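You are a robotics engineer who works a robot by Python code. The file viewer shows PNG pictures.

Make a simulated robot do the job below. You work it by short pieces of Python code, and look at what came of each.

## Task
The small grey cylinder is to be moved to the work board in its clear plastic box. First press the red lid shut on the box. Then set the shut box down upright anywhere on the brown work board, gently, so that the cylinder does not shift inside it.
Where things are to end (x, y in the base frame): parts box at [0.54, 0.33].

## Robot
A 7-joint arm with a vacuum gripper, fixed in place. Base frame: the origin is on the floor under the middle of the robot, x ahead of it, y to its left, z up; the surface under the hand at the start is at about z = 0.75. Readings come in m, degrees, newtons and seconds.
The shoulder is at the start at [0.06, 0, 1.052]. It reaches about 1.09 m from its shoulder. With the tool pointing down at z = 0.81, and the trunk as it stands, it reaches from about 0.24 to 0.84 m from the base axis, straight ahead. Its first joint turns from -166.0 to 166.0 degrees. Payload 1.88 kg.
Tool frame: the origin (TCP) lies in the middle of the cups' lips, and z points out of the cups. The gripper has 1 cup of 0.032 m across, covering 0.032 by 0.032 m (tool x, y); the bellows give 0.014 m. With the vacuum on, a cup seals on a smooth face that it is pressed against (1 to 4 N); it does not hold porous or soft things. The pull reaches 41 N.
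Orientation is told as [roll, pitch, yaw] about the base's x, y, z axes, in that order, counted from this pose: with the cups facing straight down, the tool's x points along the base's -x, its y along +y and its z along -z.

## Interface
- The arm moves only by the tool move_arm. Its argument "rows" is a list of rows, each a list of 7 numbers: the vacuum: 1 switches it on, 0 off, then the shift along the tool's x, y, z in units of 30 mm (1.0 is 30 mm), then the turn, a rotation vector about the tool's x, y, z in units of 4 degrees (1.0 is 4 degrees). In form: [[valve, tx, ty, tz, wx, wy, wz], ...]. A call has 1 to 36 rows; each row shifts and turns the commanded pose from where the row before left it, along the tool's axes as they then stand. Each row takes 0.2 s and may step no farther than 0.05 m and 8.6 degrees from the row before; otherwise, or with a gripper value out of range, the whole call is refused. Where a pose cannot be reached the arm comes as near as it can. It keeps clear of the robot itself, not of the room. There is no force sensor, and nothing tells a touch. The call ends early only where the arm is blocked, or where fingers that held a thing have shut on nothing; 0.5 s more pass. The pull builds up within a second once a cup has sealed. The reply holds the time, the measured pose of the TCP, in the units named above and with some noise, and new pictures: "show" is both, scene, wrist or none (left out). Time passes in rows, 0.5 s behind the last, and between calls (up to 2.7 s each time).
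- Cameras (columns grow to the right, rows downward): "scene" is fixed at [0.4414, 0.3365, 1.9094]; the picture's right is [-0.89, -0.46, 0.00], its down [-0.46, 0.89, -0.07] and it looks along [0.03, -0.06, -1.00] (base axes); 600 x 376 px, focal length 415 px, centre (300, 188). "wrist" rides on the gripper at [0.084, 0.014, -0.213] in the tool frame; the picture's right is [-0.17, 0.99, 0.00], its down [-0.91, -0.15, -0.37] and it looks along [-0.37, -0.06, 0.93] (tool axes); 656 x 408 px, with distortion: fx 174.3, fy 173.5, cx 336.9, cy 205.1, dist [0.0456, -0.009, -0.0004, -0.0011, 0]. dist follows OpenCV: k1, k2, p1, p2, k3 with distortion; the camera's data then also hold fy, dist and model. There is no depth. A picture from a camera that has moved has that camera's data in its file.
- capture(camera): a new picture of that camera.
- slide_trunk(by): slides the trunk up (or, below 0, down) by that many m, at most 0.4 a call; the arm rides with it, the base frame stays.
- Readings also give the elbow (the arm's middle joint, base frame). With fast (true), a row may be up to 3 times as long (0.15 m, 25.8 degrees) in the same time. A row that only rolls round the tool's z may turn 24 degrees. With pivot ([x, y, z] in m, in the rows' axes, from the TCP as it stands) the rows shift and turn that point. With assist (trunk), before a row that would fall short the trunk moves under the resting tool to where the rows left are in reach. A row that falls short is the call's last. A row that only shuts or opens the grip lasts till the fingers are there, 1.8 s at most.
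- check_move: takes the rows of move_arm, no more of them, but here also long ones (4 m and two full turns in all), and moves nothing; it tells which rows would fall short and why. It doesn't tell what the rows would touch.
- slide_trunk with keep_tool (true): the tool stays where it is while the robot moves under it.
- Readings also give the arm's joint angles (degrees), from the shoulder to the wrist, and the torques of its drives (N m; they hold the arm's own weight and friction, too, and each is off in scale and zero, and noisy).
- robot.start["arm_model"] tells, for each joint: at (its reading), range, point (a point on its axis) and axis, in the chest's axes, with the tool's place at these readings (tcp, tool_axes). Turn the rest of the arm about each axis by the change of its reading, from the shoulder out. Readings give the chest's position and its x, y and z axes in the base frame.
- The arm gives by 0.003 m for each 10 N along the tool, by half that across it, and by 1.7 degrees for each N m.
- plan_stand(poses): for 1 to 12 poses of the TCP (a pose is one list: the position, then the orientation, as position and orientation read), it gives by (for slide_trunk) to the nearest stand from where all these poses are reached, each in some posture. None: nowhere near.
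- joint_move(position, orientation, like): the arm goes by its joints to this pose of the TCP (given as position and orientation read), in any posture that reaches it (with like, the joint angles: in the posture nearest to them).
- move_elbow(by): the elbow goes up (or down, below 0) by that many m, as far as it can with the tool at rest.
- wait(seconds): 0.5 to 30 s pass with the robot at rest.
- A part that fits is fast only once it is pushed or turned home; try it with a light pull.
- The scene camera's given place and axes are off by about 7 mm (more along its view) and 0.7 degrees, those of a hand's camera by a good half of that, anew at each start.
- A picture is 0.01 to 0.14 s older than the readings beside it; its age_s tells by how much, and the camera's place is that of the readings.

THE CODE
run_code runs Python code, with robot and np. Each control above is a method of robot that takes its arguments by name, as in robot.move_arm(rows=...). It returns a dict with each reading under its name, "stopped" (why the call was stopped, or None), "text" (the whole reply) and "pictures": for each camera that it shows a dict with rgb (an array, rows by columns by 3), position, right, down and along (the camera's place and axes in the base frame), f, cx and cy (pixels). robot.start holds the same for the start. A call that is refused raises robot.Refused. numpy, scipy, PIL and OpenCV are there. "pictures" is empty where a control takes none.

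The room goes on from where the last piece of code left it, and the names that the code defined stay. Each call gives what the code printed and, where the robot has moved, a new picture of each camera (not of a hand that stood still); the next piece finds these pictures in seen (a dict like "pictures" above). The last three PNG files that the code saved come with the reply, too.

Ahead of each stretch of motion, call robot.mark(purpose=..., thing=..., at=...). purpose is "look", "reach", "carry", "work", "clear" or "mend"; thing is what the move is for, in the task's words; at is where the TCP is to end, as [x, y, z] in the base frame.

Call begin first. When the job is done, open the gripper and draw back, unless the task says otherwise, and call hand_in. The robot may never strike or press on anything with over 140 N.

Request:
begin()

```text
The code runs in /workdir/runs/start0.
time: 0.0
position: [0.4973, 0.0611, 1.0545]
orientation: [0.0, 0.1, 0.1]
joint angles: [-7.9, 0.7, 6.1, 101.3, -24.8, 85.4, -16.9]
joint torques: [0.71, -11.61, -13.35, -10.4, 0.08, -0.04, -0.05]
elbow: [0.1223, 0.0096, 1.4414]
trunk travel left (down, up): [-0.495, 0.095]
chest position: [0.0008, -0.0001, 1.0511]
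chest axes: [[1.0, 0.0004, -0.0003], [-0.0004, 1.0, -0.0005], [0.0003, 0.0005, 1.0]]
at 0 s; pictures: scene, wrist
```

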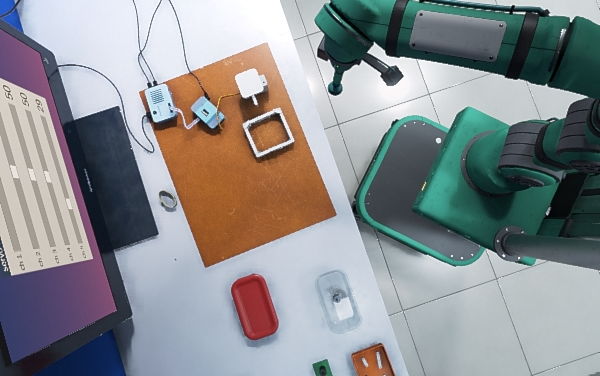

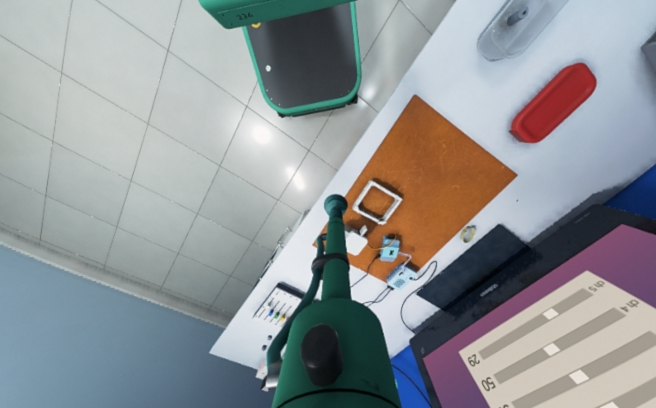

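```python
import cv2
from PIL import Image
print({k:v for k,v in robot.start.items() if k not in('pictures',)})
for k,p in robot.start['pictures'].items():
    print(k,{a:b for a,b in p.items() if a!='rgb'})
def crop(img,x0,y0,x1,y1,s,name):
    c=img[y0:y1,x0:x1]
    c=cv2.resize(c,None,fx=s,fy=s,interpolation=cv2.INTER_CUBIC)
    Image.fromarray(c).save(name)
S=robot.start['pictures']['scene'];W=robot.start['pictures']['wrist']
crop(S['rgb'],210,250,410,376,6,'a.png')
crop(W['rgb'],456,0,656,160,6,'b.png')
crop(S['rgb'],0,0,600,376,2,'c.png')
```

```text
{'stopped': None, 'text': 'time: 0.0\nposition: [0.4973, 0.0611, 1.0545]\norientation: [0.0, 0.1, 0.1]\njoint angles: [-7.9, 0.7, 6.1, 101.3, -24.8, 85.4, -16.9]\njoint torques: [0.71, -11.61, -13.35, -10.4, 0.08, -0.04, -0.05]\nelbow: [0.1223, 0.0096, 1.4414]\ntrunk travel left (down, up): [-0.495, 0.095]\nchest position: [0.0008, -0.0001, 1.0511]\nchest axes: [[1.0, 0.0004, -0.0003], [-0.0004, 1.0, -0.0005], [0.0003, 0.0005, 1.0]]', 'time': 0.0, 'position': [0.4973, 0.0611, 1.0545], 'orientation': [0.0, 0.1, 0.1], 'joint angles': [-7.9, 0.7, 6.1, 101.3, -24.8, 85.4, -16.9], 'joint torques': [0.71, -11.61, -13.35, -10.4, 0.08, -0.04, -0.05], 'elbow': [0.1223, 0.0096, 1.4414], 'trunk travel left (down, up)': [-0.495, 0.095], 'chest position': [0.0008, -0.0001, 1.0511], 'chest axes': [[1.0, 0.0004, -0.0003], [-0.0004, 1.0, -0.0005], [0.0003, 0.0005, 1.0]], 'arm_model': {'at': [-7.86, 0.73, 6.1, 101.28, -24.75, 85.35, -16.92], 'range': [[-164.0, 164.0], [-84.0, 118.0], [-26.0, 95.0], [2.0, 147.0], [-164.0, 164.0], [-164.0, 164.0], [-172.0, 172.0]], 'point': [[0.0598, -0.0004, -0.1724], [0.0597, -0.0005, 0.0006], [0.0622, -0.0002, 0.1989], [0.1243, 0.0083, 0.391], [0.2518, 0.0259, 0.3906], [0.4967, 0.0597, 0.3098], [0.4967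, 0.0597, 0.2398]], 'axis': [[0.0003, 0.0005, -1.0], [-0.1367, 0.9906, 0.0004], [-0.1367, 0.9906, 0.0004], [-0.1367, 0.9906, 0.0004], [0.9416, 0.1301, -0.3106], [0.2519, 0.8288, -0.4997], [0.0003, 0.0005, -1.0]], 'slides': [False, False, False, False, False, False, False], 'tcp': [0.4968, 0.0599, 0.0038], 'tool_axes': [[-1.0, -0.0003, -0.0003], [-0.0003, 1.0, 0.0005], [0.0003, 0.0005, -1.0]]}}
scene {'position': array([0.4414, 0.3365, 1.9094]), 'right': array([-0.8881, -0.4597,  0.    ]), 'down': array([-0.4587,  0.8861, -0.0659]), 'along': array([ 0.0303, -0.0585, -0.9978]), 'f': 414.6, 'cx': 300.0, 'cy': 188.0, 'age_s': 0.036}
wrist {'position': array([0.4127, 0.0758, 1.2676]), 'right': array([ 1.645e-01,  9.864e-01, -2.000e-04]), 'down': array([ 0.9145, -0.1524,  0.375 ]), 'along': array([ 0.3699, -0.062 , -0.927 ]), 'f': 174.3, 'cx': 336.9, 'cy': 205.1, 'fy': 173.5, 'dist': array([ 0.0456, -0.009 , -0.0004, -0.0011,  0.    ]), 'model': 'radial', 'age_s': 0.039}
at 0 s; pictures: a.png, b.png, c.png
```

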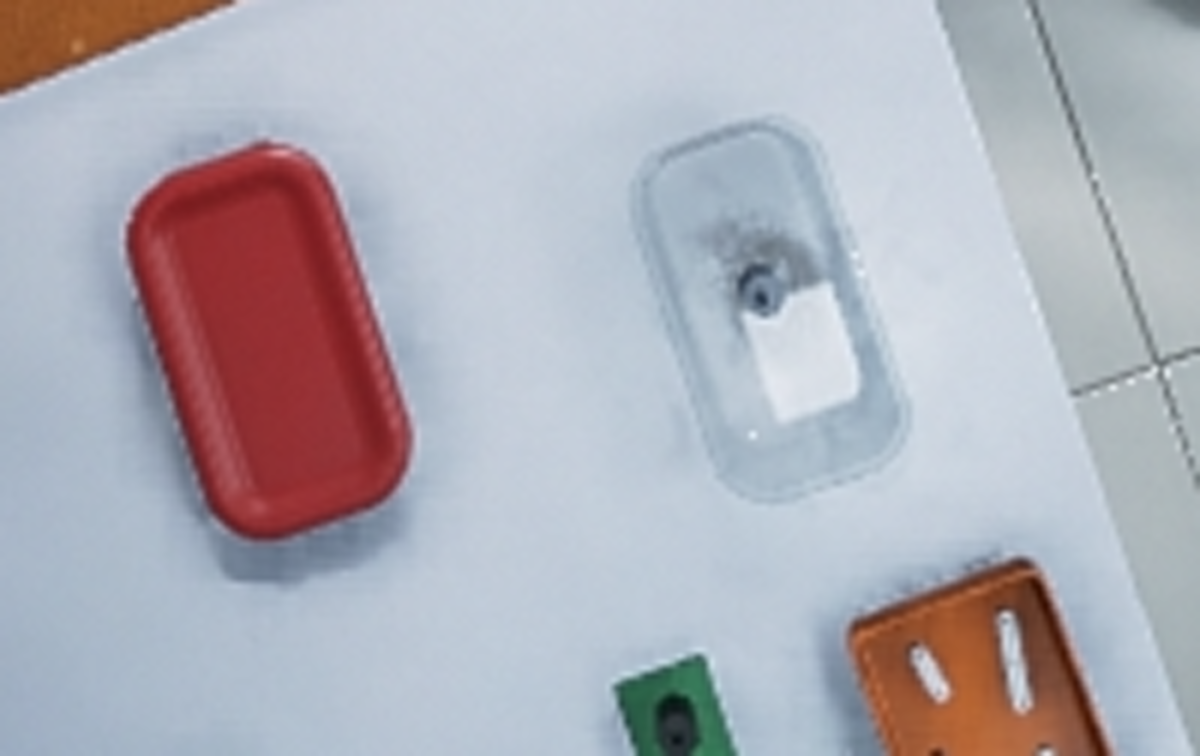

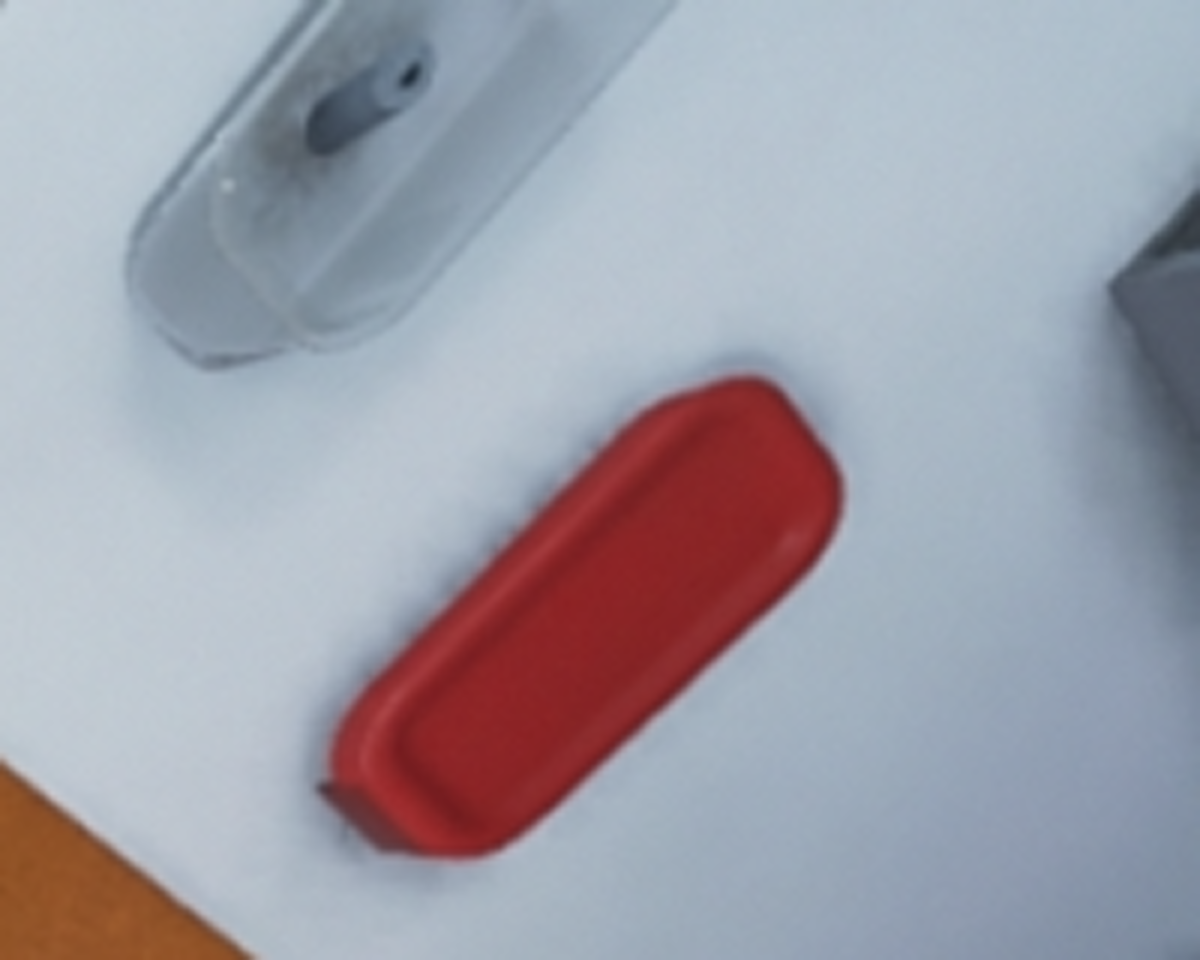

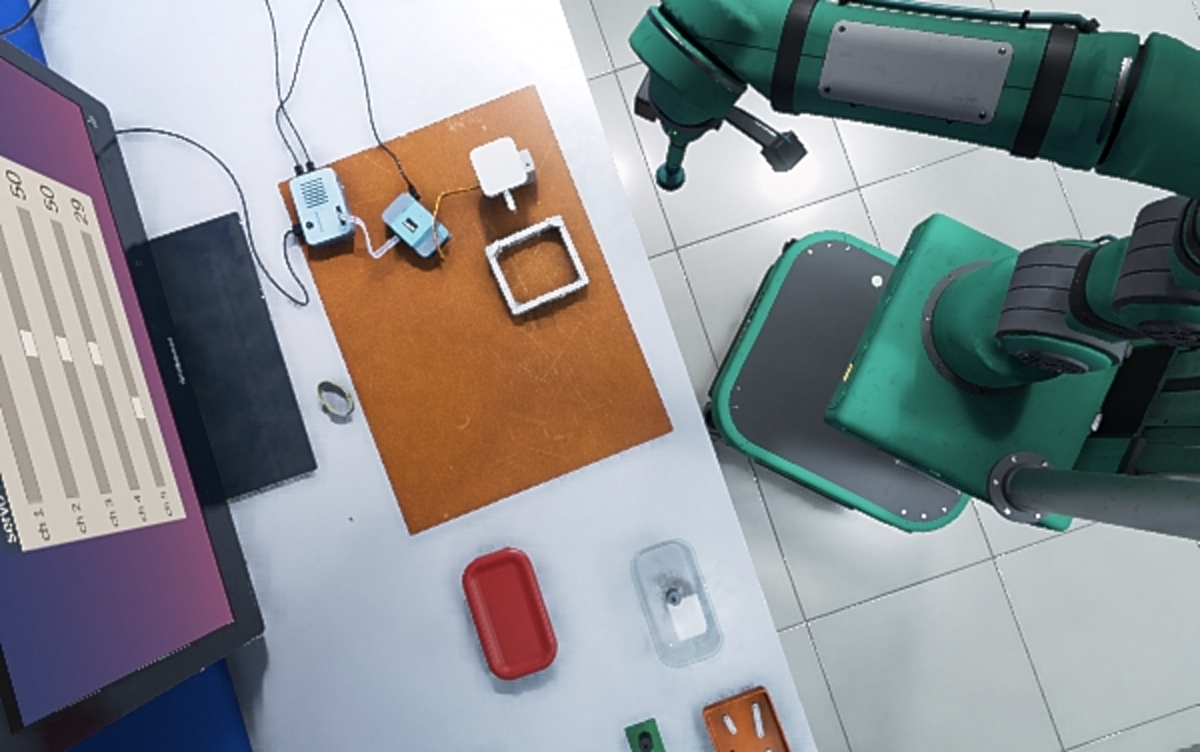

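```python
from scipy.spatial.transform import Rotation as Rot
from scipy.optimize import least_squares
def K(c): return np.array([[c['f'],0,c['cx']],[0,c.get('fy',c['f']),c['cy']],[0,0,1.]])
def Rc(c):
    R=np.array([c['right'],c['down'],c['along']]).T
    u,s,v=np.linalg.svd(R); return u@v
def ray(c,uv):
    uv=np.array(uv,float).reshape(-1,1,2)
    n=cv2.undistortPointsIter(uv,K(c),np.array(c.get('dist',np.zeros(5)),float),None,None,(3,100,1e-9)).reshape(-1,2)
    d=np.c_[n,np.ones(len(n))]@Rc(c).T
    return d/np.linalg.norm(d,axis=1)[:,None]
def onz(c,uv,z):
    d=ray(c,uv);p=np.array(c['position']);return p+d*((z-p[2])/d[:,2])[:,None]
def proj(c,P):
    P=np.array(P,float).reshape(-1,3);q=(P-np.array(c['position']))@Rc(c)
    x=q[:,0]/q[:,2];y=q[:,1]/q[:,2]
    k1,k2,p1,p2,k3=c.get('dist',np.zeros(5));r2=x*x+y*y;f=1+k1*r2+k2*r2*r2+k3*r2**3
    xd=x*f+2*p1*x*y+p2*(r2+2*x*x);yd=y*f+p1*(r2+2*y*y)+2*p2*x*y
    return np.c_[c['f']*xd+c['cx'],c.get('fy',c['f'])*yd+c['cy']]
def tri(obs):
    A=np.zeros((3,3));b=np.zeros(3);L=[]
    for c,uv in obs:
        d=ray(c,uv)[0];M=np.eye(3)-np.outer(d,d);A+=M;b+=M@c['position'];L.append((M,c['position']))
    p=np.linalg.solve(A,b);return p,[np.linalg.norm(M@(p-o)) for M,o in L]
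def avg(cam,n=8):
    ps=[robot.capture(camera=cam)['pictures'][cam] for i in range(n)]
    c=dict(ps[0]);c['rgbf']=np.mean([p['rgb'].astype(float) for p in ps],0);c['rgb']=c['rgbf'].round().astype(np.uint8)
    for k in('position','right','down','along'): c[k]=np.mean([p[k] for p in ps],0)
    return c
S0=avg('scene');W0=avg('wrist')
r=robot.capture(camera='scene');print(r['text'])
np.set_printoptions(precision=4,suppress=True,linewidth=150)
print(W0['position'],W0['along'])
print('board corners',tri([(S0,(336,216)),(W0,(415.5,94))]),tri([(S0,(205,267)),(W0,(518,175))]))
print(onz(S0,[(336,216),(205,267),(267,42),(139,91)],.752))
print('lid',onz(S0,[(255,307)],.76),'box',onz(S0,[(338.5,301)],.79))
print('cyl',tri([(S0,(210+762/6-.5,250+295/6-.5)),(W0,(456+408/6-.5,75/6-.5))]))
print(proj(S0,[[.54,.33,.75],[.4973,.0611,1.0545]]),proj(W0,[[.4973,.0611,1.0545]]))
crop(S0['rgb'],220,260,370,350,8,'a.png')
crop(W0['rgb'],466,0,616,150,7,'b.png')
```

```text
taken
[0.4127 0.0758 1.2676] [ 0.3699 -0.062  -0.927 ]
board corners (array([0.3516, 0.2913, 0.7333]), [np.float64(0.0014881147616934405), np.float64(0.001488114761693517)]) (array([0.6137, 0.5853, 0.7398]), [np.float64(0.0029250501681982897), np.float64(0.0029250501681982585)])
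[[ 0.3516  0.2919  0.752 ]
 [ 0.6091  0.5836  0.752 ]
 [ 0.7531 -0.0601  0.752 ]
 [ 1.0098  0.2336  0.752 ]]
lid [[0.4358 0.6143 0.76  ]] box [[0.2461 0.4911 0.79  ]]
cyl (array([0.2509, 0.4912, 0.7689]), [np.float64(0.0008525293377638402), np.float64(0.0008525293377639138)])
[[269.781  197.0792]
 [336.6423  86.4254]] [[336.5005 204.8609]]
at 0 s; pictures: a.png, b.png
```

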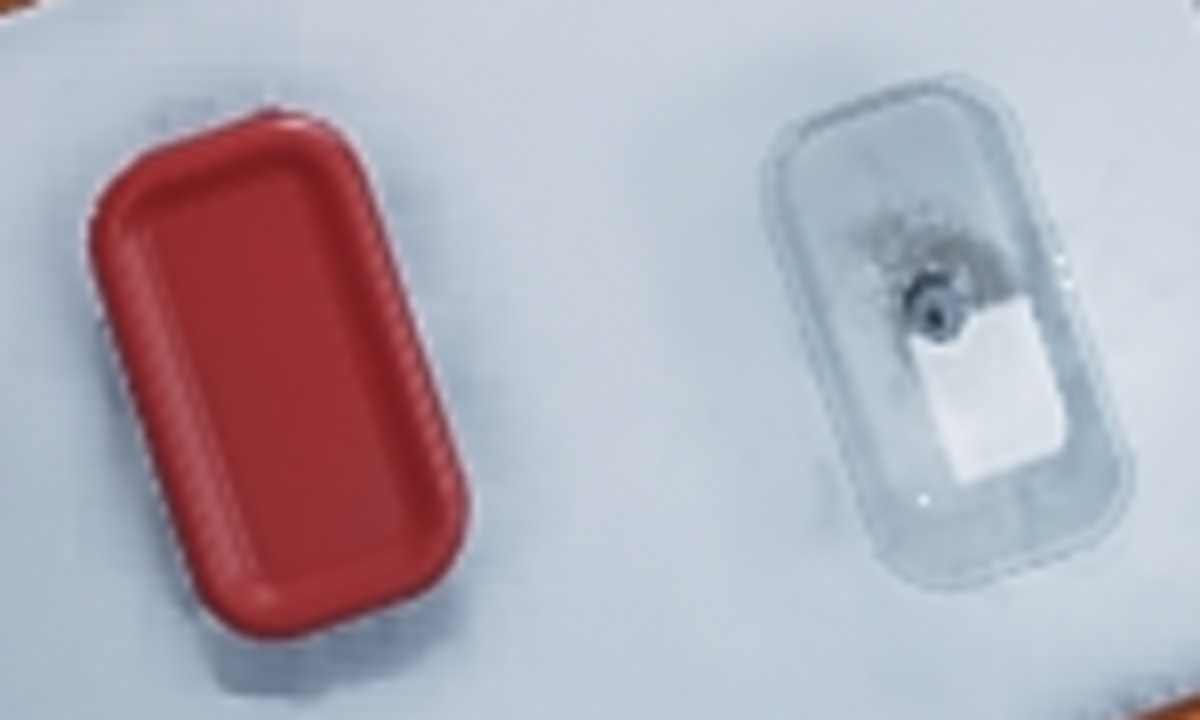

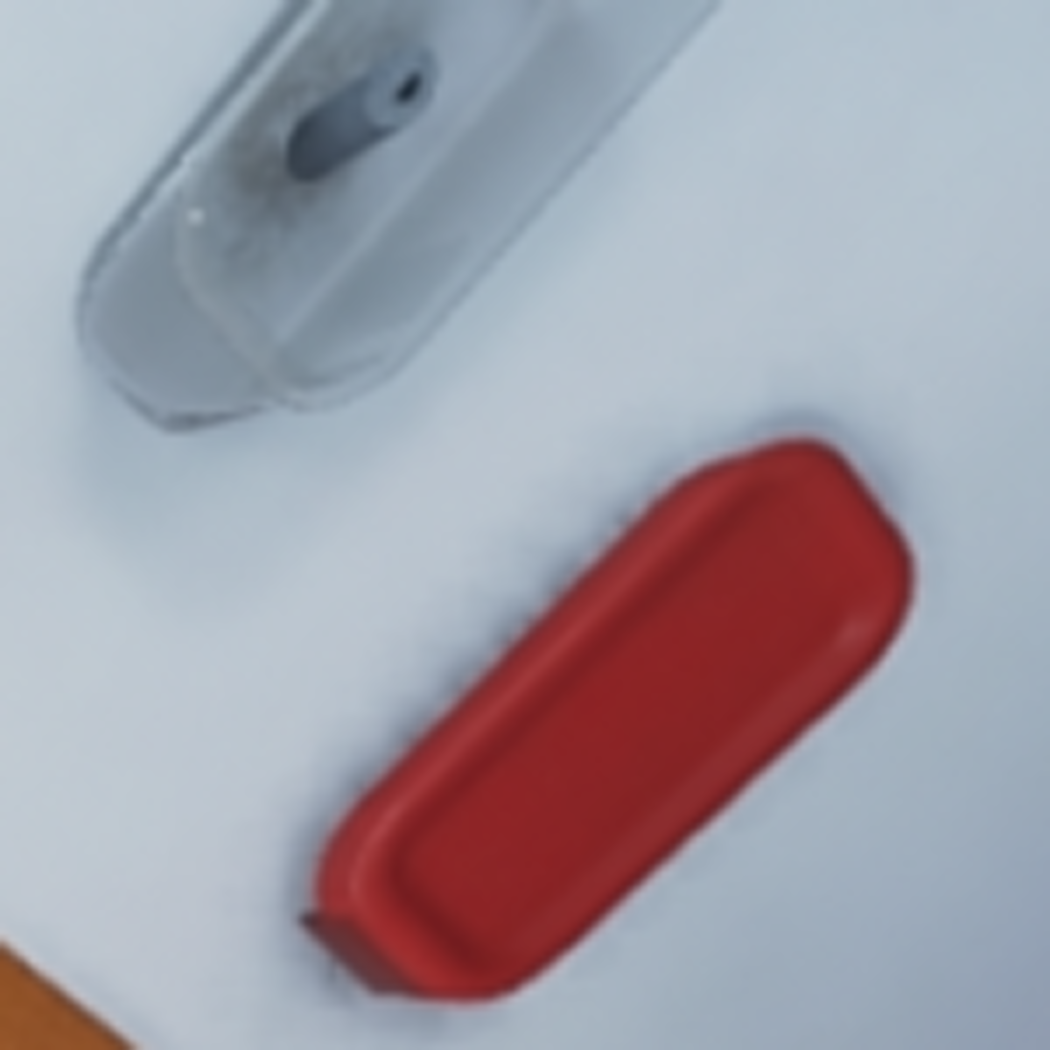

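```python
def rect(c,cen,ang,z,hw,hh,res=0.0004,key='rgb'):
    # picture right = heading ang, up = heading ang+90
    a=np.radians(ang);ex=np.array([np.cos(a),np.sin(a),0]);ey=np.array([-np.sin(a),np.cos(a),0])
    u=np.arange(-hw,hw+1e-9,res);v=np.arange(hh,-hh-1e-9,-res);U,V=np.meshgrid(u,v)
    P=np.array([cen[0],cen[1],z])+U[...,None]*ex+V[...,None]*ey
    m=proj(c,P.reshape(-1,3)).reshape(U.shape+(2,)).astype(np.float32)
    return cv2.remap(c[key],m[...,0],m[...,1],cv2.INTER_CUBIC)
Image.fromarray(np.hstack([rect(S0,(.5,.45),0,.75,.5,.5,.0014),rect(W0,(.5,.45),0,.75,.5,.5,.0014)])).save('a.png')
R0=np.diag([-1.,1,-1])
def Rof(o): return Rot.from_euler('xyz',o,degrees=True).as_matrix()@R0
cmd={'p':np.array([0.4973,0.0611,1.0545]),'R':Rof([0,0.1,0.1])}
def mkrows(poses,valve):
    p,R=cmd['p'].copy(),cmd['R'].copy();rows=[]
    for i,(q,Q) in enumerate(poses):
        v=valve[i] if hasattr(valve,'__len__') else valve
        t=R.T@(q-p)/.03;w=Rot.from_matrix(R.T@Q).as_rotvec(degrees=True)/4
        rows.append([v]+[float(x) for x in t]+[float(x) for x in w]);p,R=q,Q
    return rows
def ease(n):
    t=np.arange(1,n+1)/n;return t*t*(3-2*t)
def path(ctrl,o,n):
    # Bezier from the commanded pose through ctrl, eased by arc length
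    from math import comb
    P=np.array([cmd['p']]+[np.array(c,float) for c in ctrl]);m=len(P)-1
    t=np.linspace(0,1,400)[:,None];B=sum(comb(m,i)*t**i*(1-t)**(m-i)*P[i] for i in range(m+1))
    L=np.r_[0,np.cumsum(np.linalg.norm(np.diff(B,axis=0),axis=1))]+np.linspace(0,1e-9,400)
    w=Rot.from_matrix(cmd['R'].T@Rof(o)).as_rotvec()
    return [(np.array([np.interp(s*L[-1],L,B[:,k]) for k in range(3)]),cmd['R']@Rot.from_rotvec(w*s).as_matrix()) for s in ease(n)]
log=[]
def run(poses,valve):
    r=robot.move_arm(rows=mkrows(poses,valve))
    cmd['p'],cmd['R']=poses[-1][0].copy(),poses[-1][1].copy();log.append((cmd['p'].copy(),r))
    print('cmd',cmd['p'],'stopped',r['stopped']);print(r['text']);return r
ps=path([(0.40,0.49,0.97)],[0,0,47],15)
print(robot.check_move(rows=mkrows(ps,0))['text'])
print(robot.plan_stand(poses=[[.436,.614,.75,0,0,47],[.25,.49,.79,0,0,47],[.54,.33,.79,0,0,47]])['text'])
```

```text
every row is in reach
by: 0.0
at 0 s; pictures: scene, wrist, a.png
```

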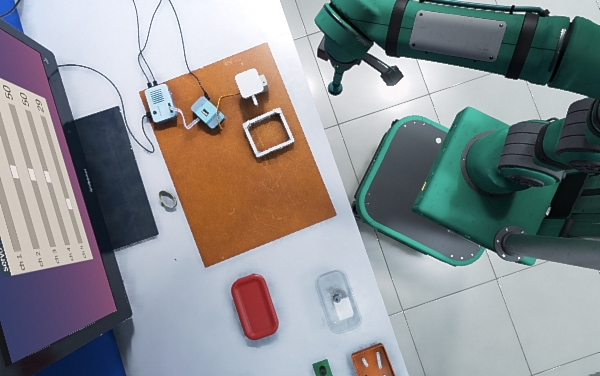

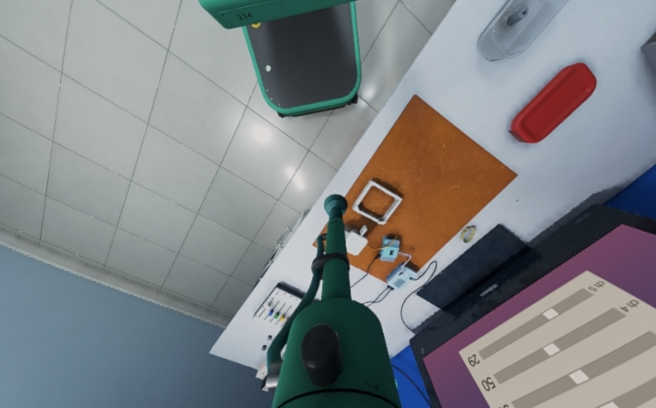

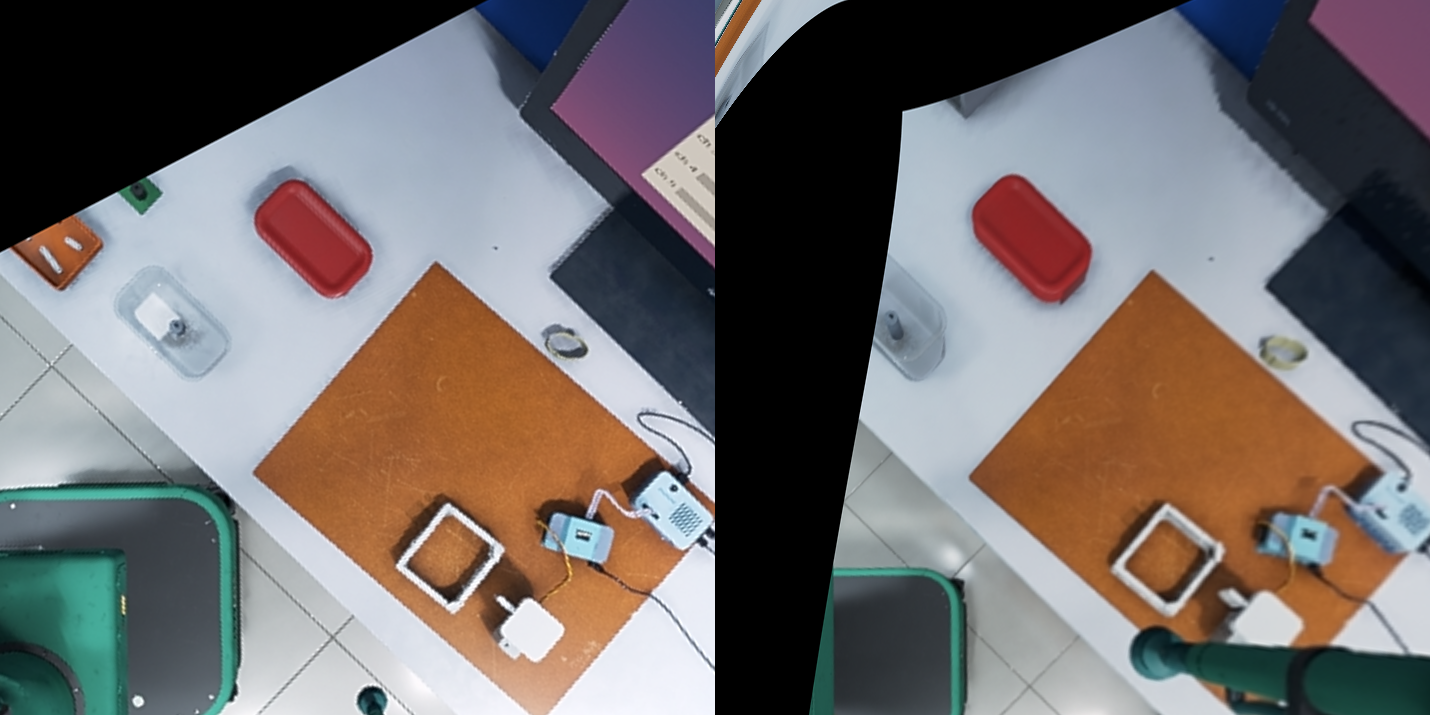

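```python
robot.mark(purpose='reach',thing='red lid',at=[0.437,0.614,0.765])
r=run(path([(0.44,0.30,1.03),(0.425,0.51,0.92)],[0,0,45],16),0)
W1=avg('wrist');S1=avg('scene')
print(W1['position'],W1['along'])
crop(W1['rgb'],280,20,480,240,5,'a.png')
```

```text
cmd [0.425 0.51  0.92 ] stopped None
time: 4.5
position: [0.4269, 0.5094, 0.9203]
orientation: [-0.1, -0.1, 44.7]
joint angles: [-54.3, 31.3, 8.7, 74.1, -22.1, 77.7, -12.4]
joint torques: [0.82, -22.94, -17.48, -9.74, 0.02, -0.01, -0.11]
elbow: [0.2105, 0.2097, 1.3476]
joints allow a turn about the tool's z of: [180.0, -160.0]
trunk travel left (down, up): [-0.495, 0.095]
chest position: [-0.0007, 0.0018, 1.0512]
chest axes: [[1.0, 0.0, -0.0003], [0.0, 1.0, -0.0013], [0.0003, 0.0013, 1.0]]
[0.3564 0.4606 1.1337] [ 0.308   0.2159 -0.9266]
at 4 s; pictures: scene, wrist, a.png
```

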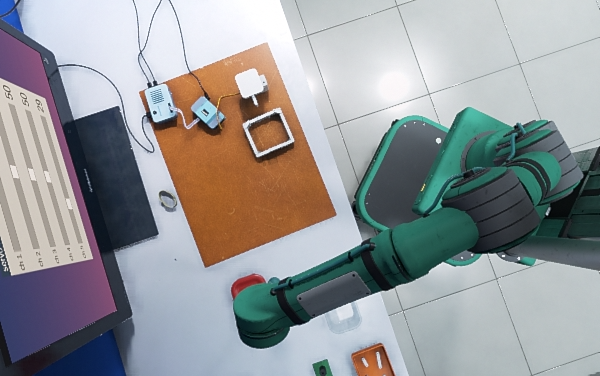

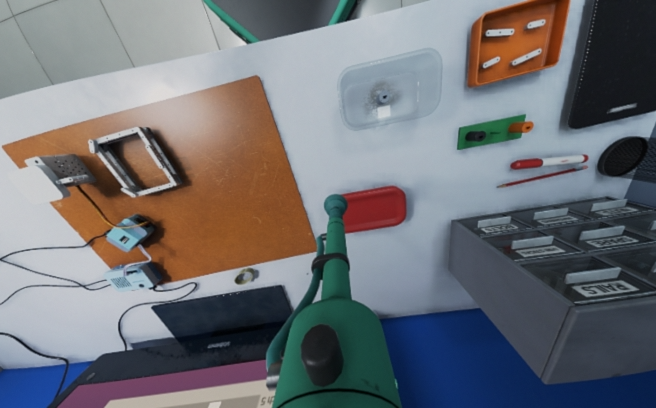

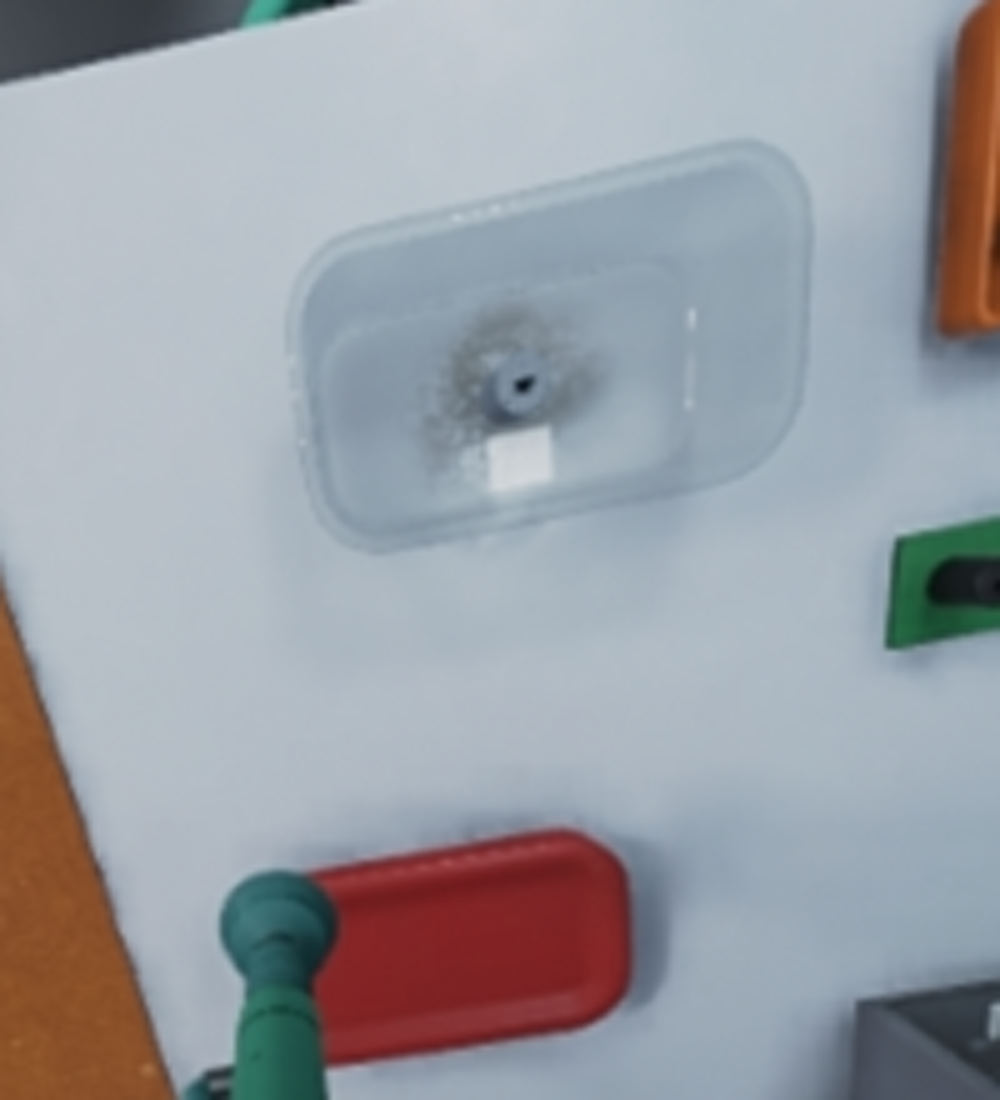

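```python
print(seen['wrist']['position'],seen['wrist']['along'])
W1=avg('wrist',12);print(W1['position'],W1['along'],W1['right'])
print(robot.capture(camera='wrist').keys())
Image.fromarray(np.hstack([rect(c,(.53,.40),47,.75,.28,.42,.001) for c in(S0,W0,W1)])).save('a.png')
def enh(a):
    a=a.astype(float);lo,hi=np.percentile(a,[1,99.5]);return np.clip((a-lo)/(hi-lo)*255,0,255).astype(np.uint8)
Image.fromarray(np.hstack([enh(rect(c,(.25,.49),47,.80,.08,.11,.0003)) for c in(S0,W0,W1)])).save('b.png')
Image.fromarray(np.hstack([enh(rect(c,(.436,.614),47,.765,.08,.11,.0003)) for c in(S0,W0,W1)])).save('c.png')
o=[(S0,(220+934/8-.5,260+316/8-.5)),(W0,(466+407/7-.5,88/7-.5)),(W1,(280+523/5-.5,20+384/5-.5))]
print(tri(o),tri(o[1:]))
```

```text
[0.3564 0.4606 1.1337] [ 0.308   0.2159 -0.9266]
[0.3564 0.4606 1.1337] [ 0.308   0.2159 -0.9266] [-0.5762  0.8173 -0.0011]
dict_keys(['stopped', 'text', 'taken', 'pictures'])
(array([0.2527, 0.4934, 0.7655]), [np.float64(0.0030529248169992628), np.float64(0.0017731637781879873), np.float64(0.004623589154853622)]) (array([0.2542, 0.4937, 0.7658]), [np.float64(0.0031452611311913415), np.float64(0.0031452611311914448)])
at 4 s; pictures: a.png, b.png, c.png
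```

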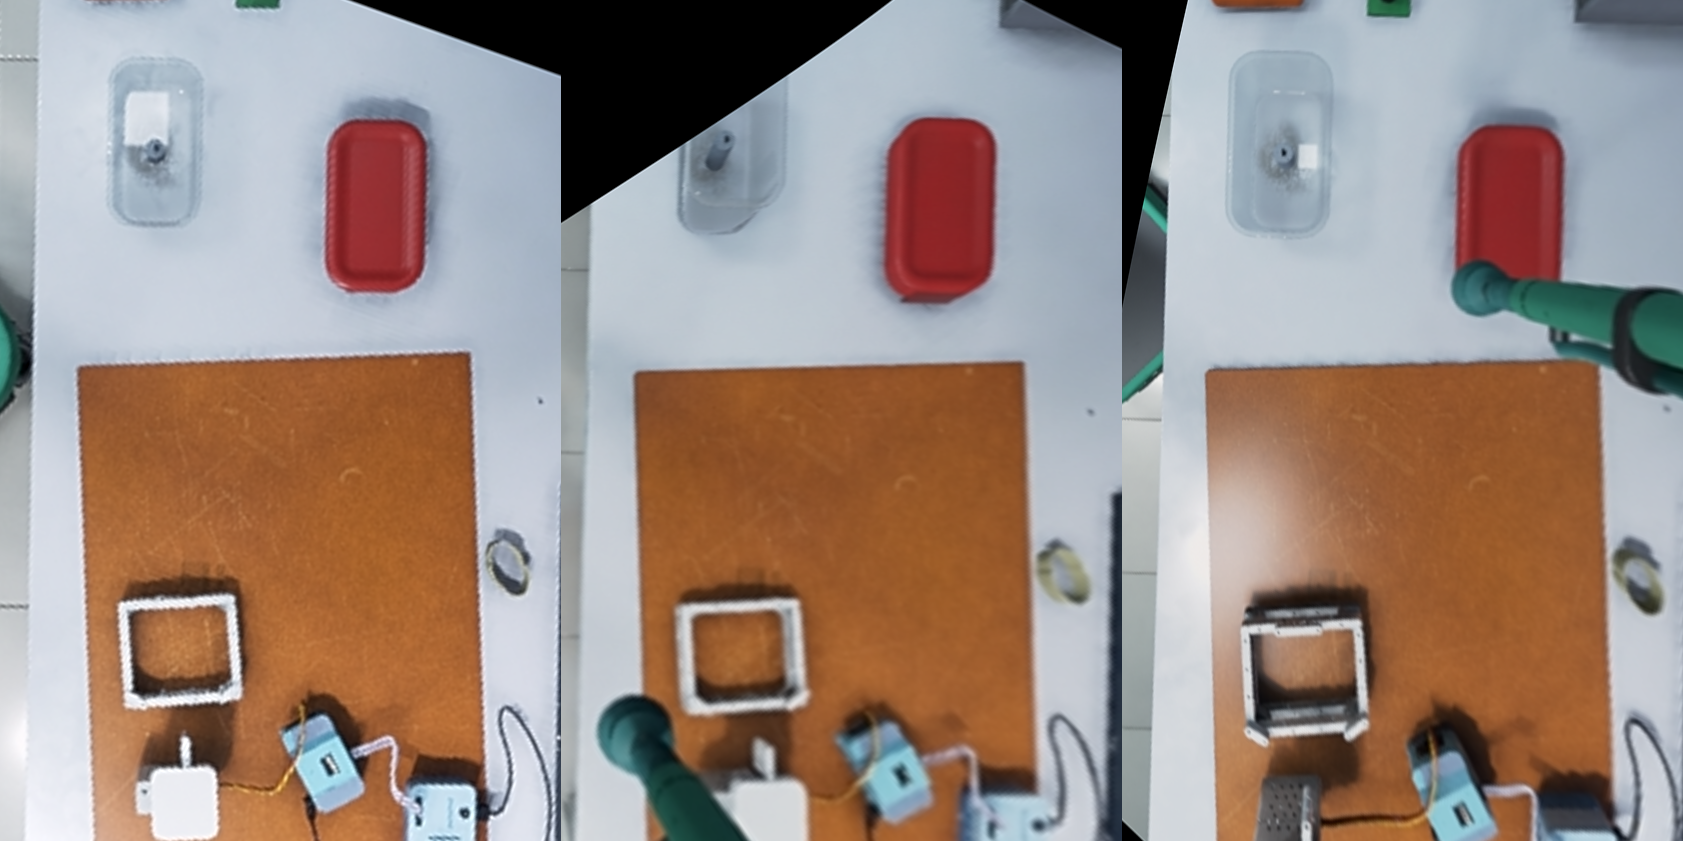

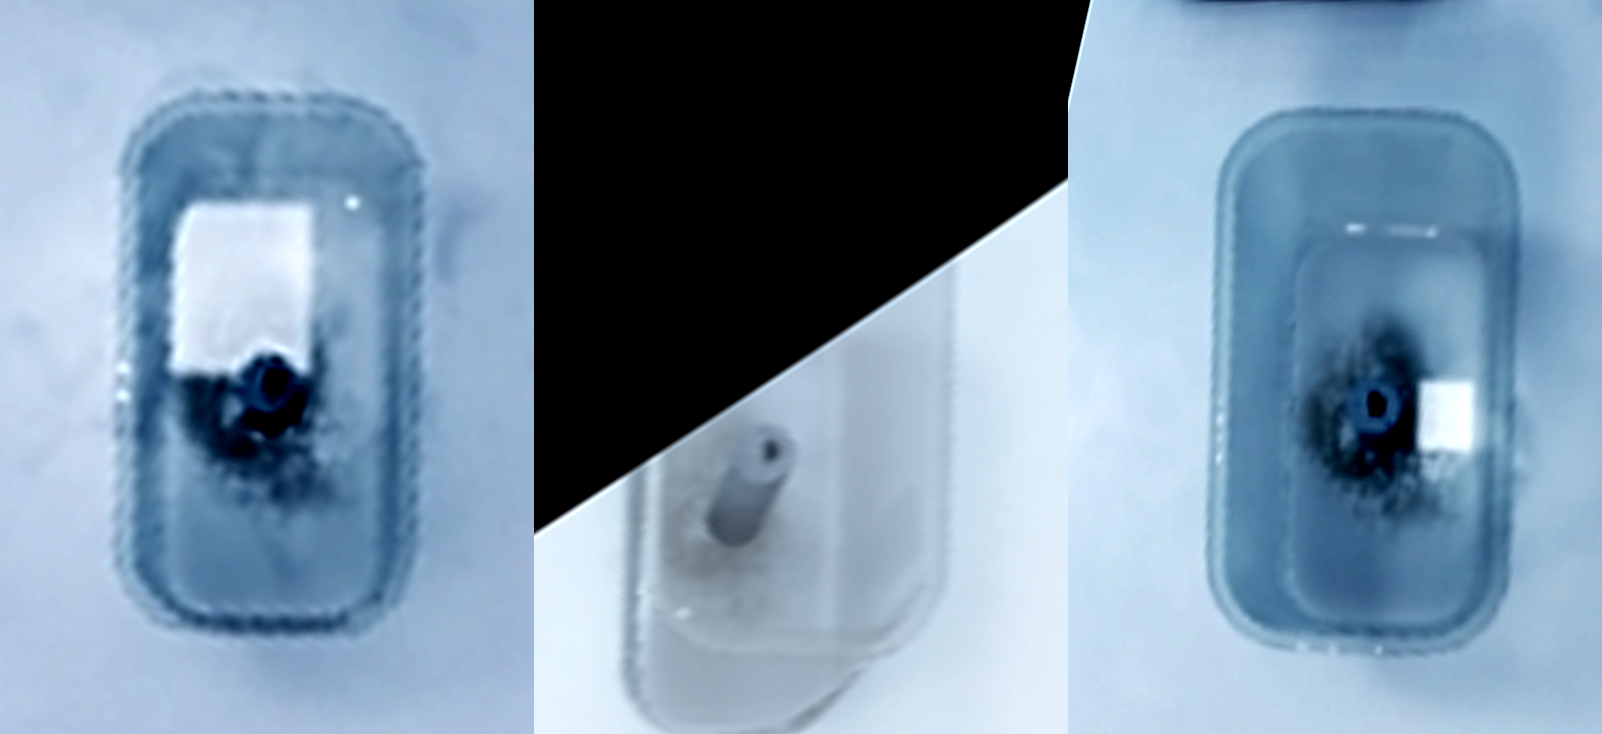

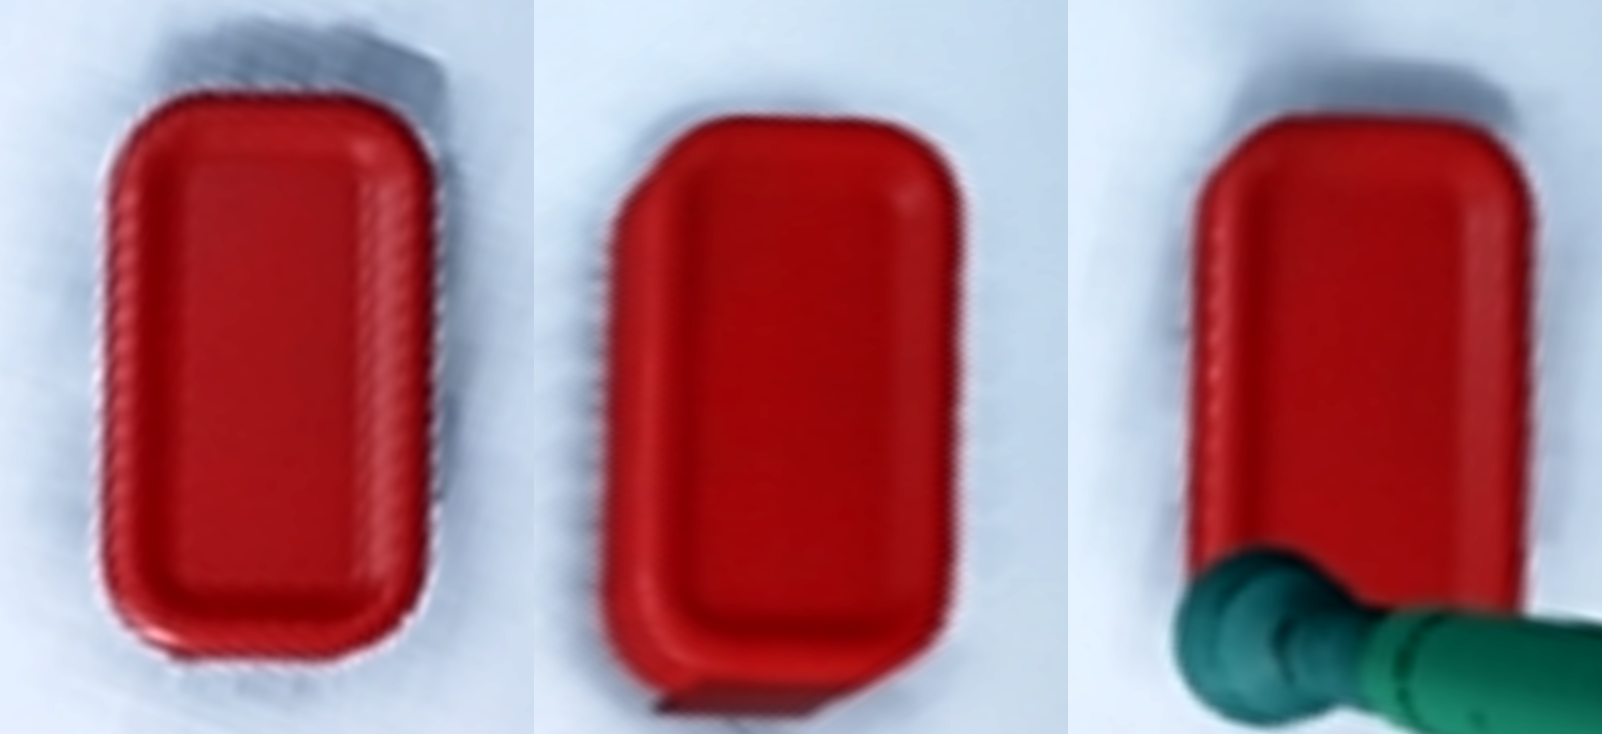

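```python
def grid(img,x0,y0,x1,y1,s,name,step=20):
    c=cv2.resize(img[y0:y1,x0:x1],None,fx=s,fy=s,interpolation=cv2.INTER_CUBIC)
    for x in range((x0//step+1)*step,x1,step):
        cv2.putText(c,str(x),(int((x-x0+.5)*s)-12,12),0,.4,(255,255,0),1)
        for y in range((y0//step+1)*step,y1,step):
            cv2.circle(c,(int((x-x0+.5)*s),int((y-y0+.5)*s)),1,(255,0,255),-1)
    for y in range((y0//step+1)*step,y1,step): cv2.putText(c,str(y),(0,int((y-y0+.5)*s)+4),0,.4,(255,255,0),1)
    Image.fromarray(c).save(name)
grid(S0['rgb'],90,0,600,376,3,'a.png')
grid(W0['rgb'],120,0,656,340,3,'b.png')
grid(W1['rgb'],0,0,580,350,3,'c.png')
```

```text
at 4 s; pictures: a.png, b.png, c.png
```

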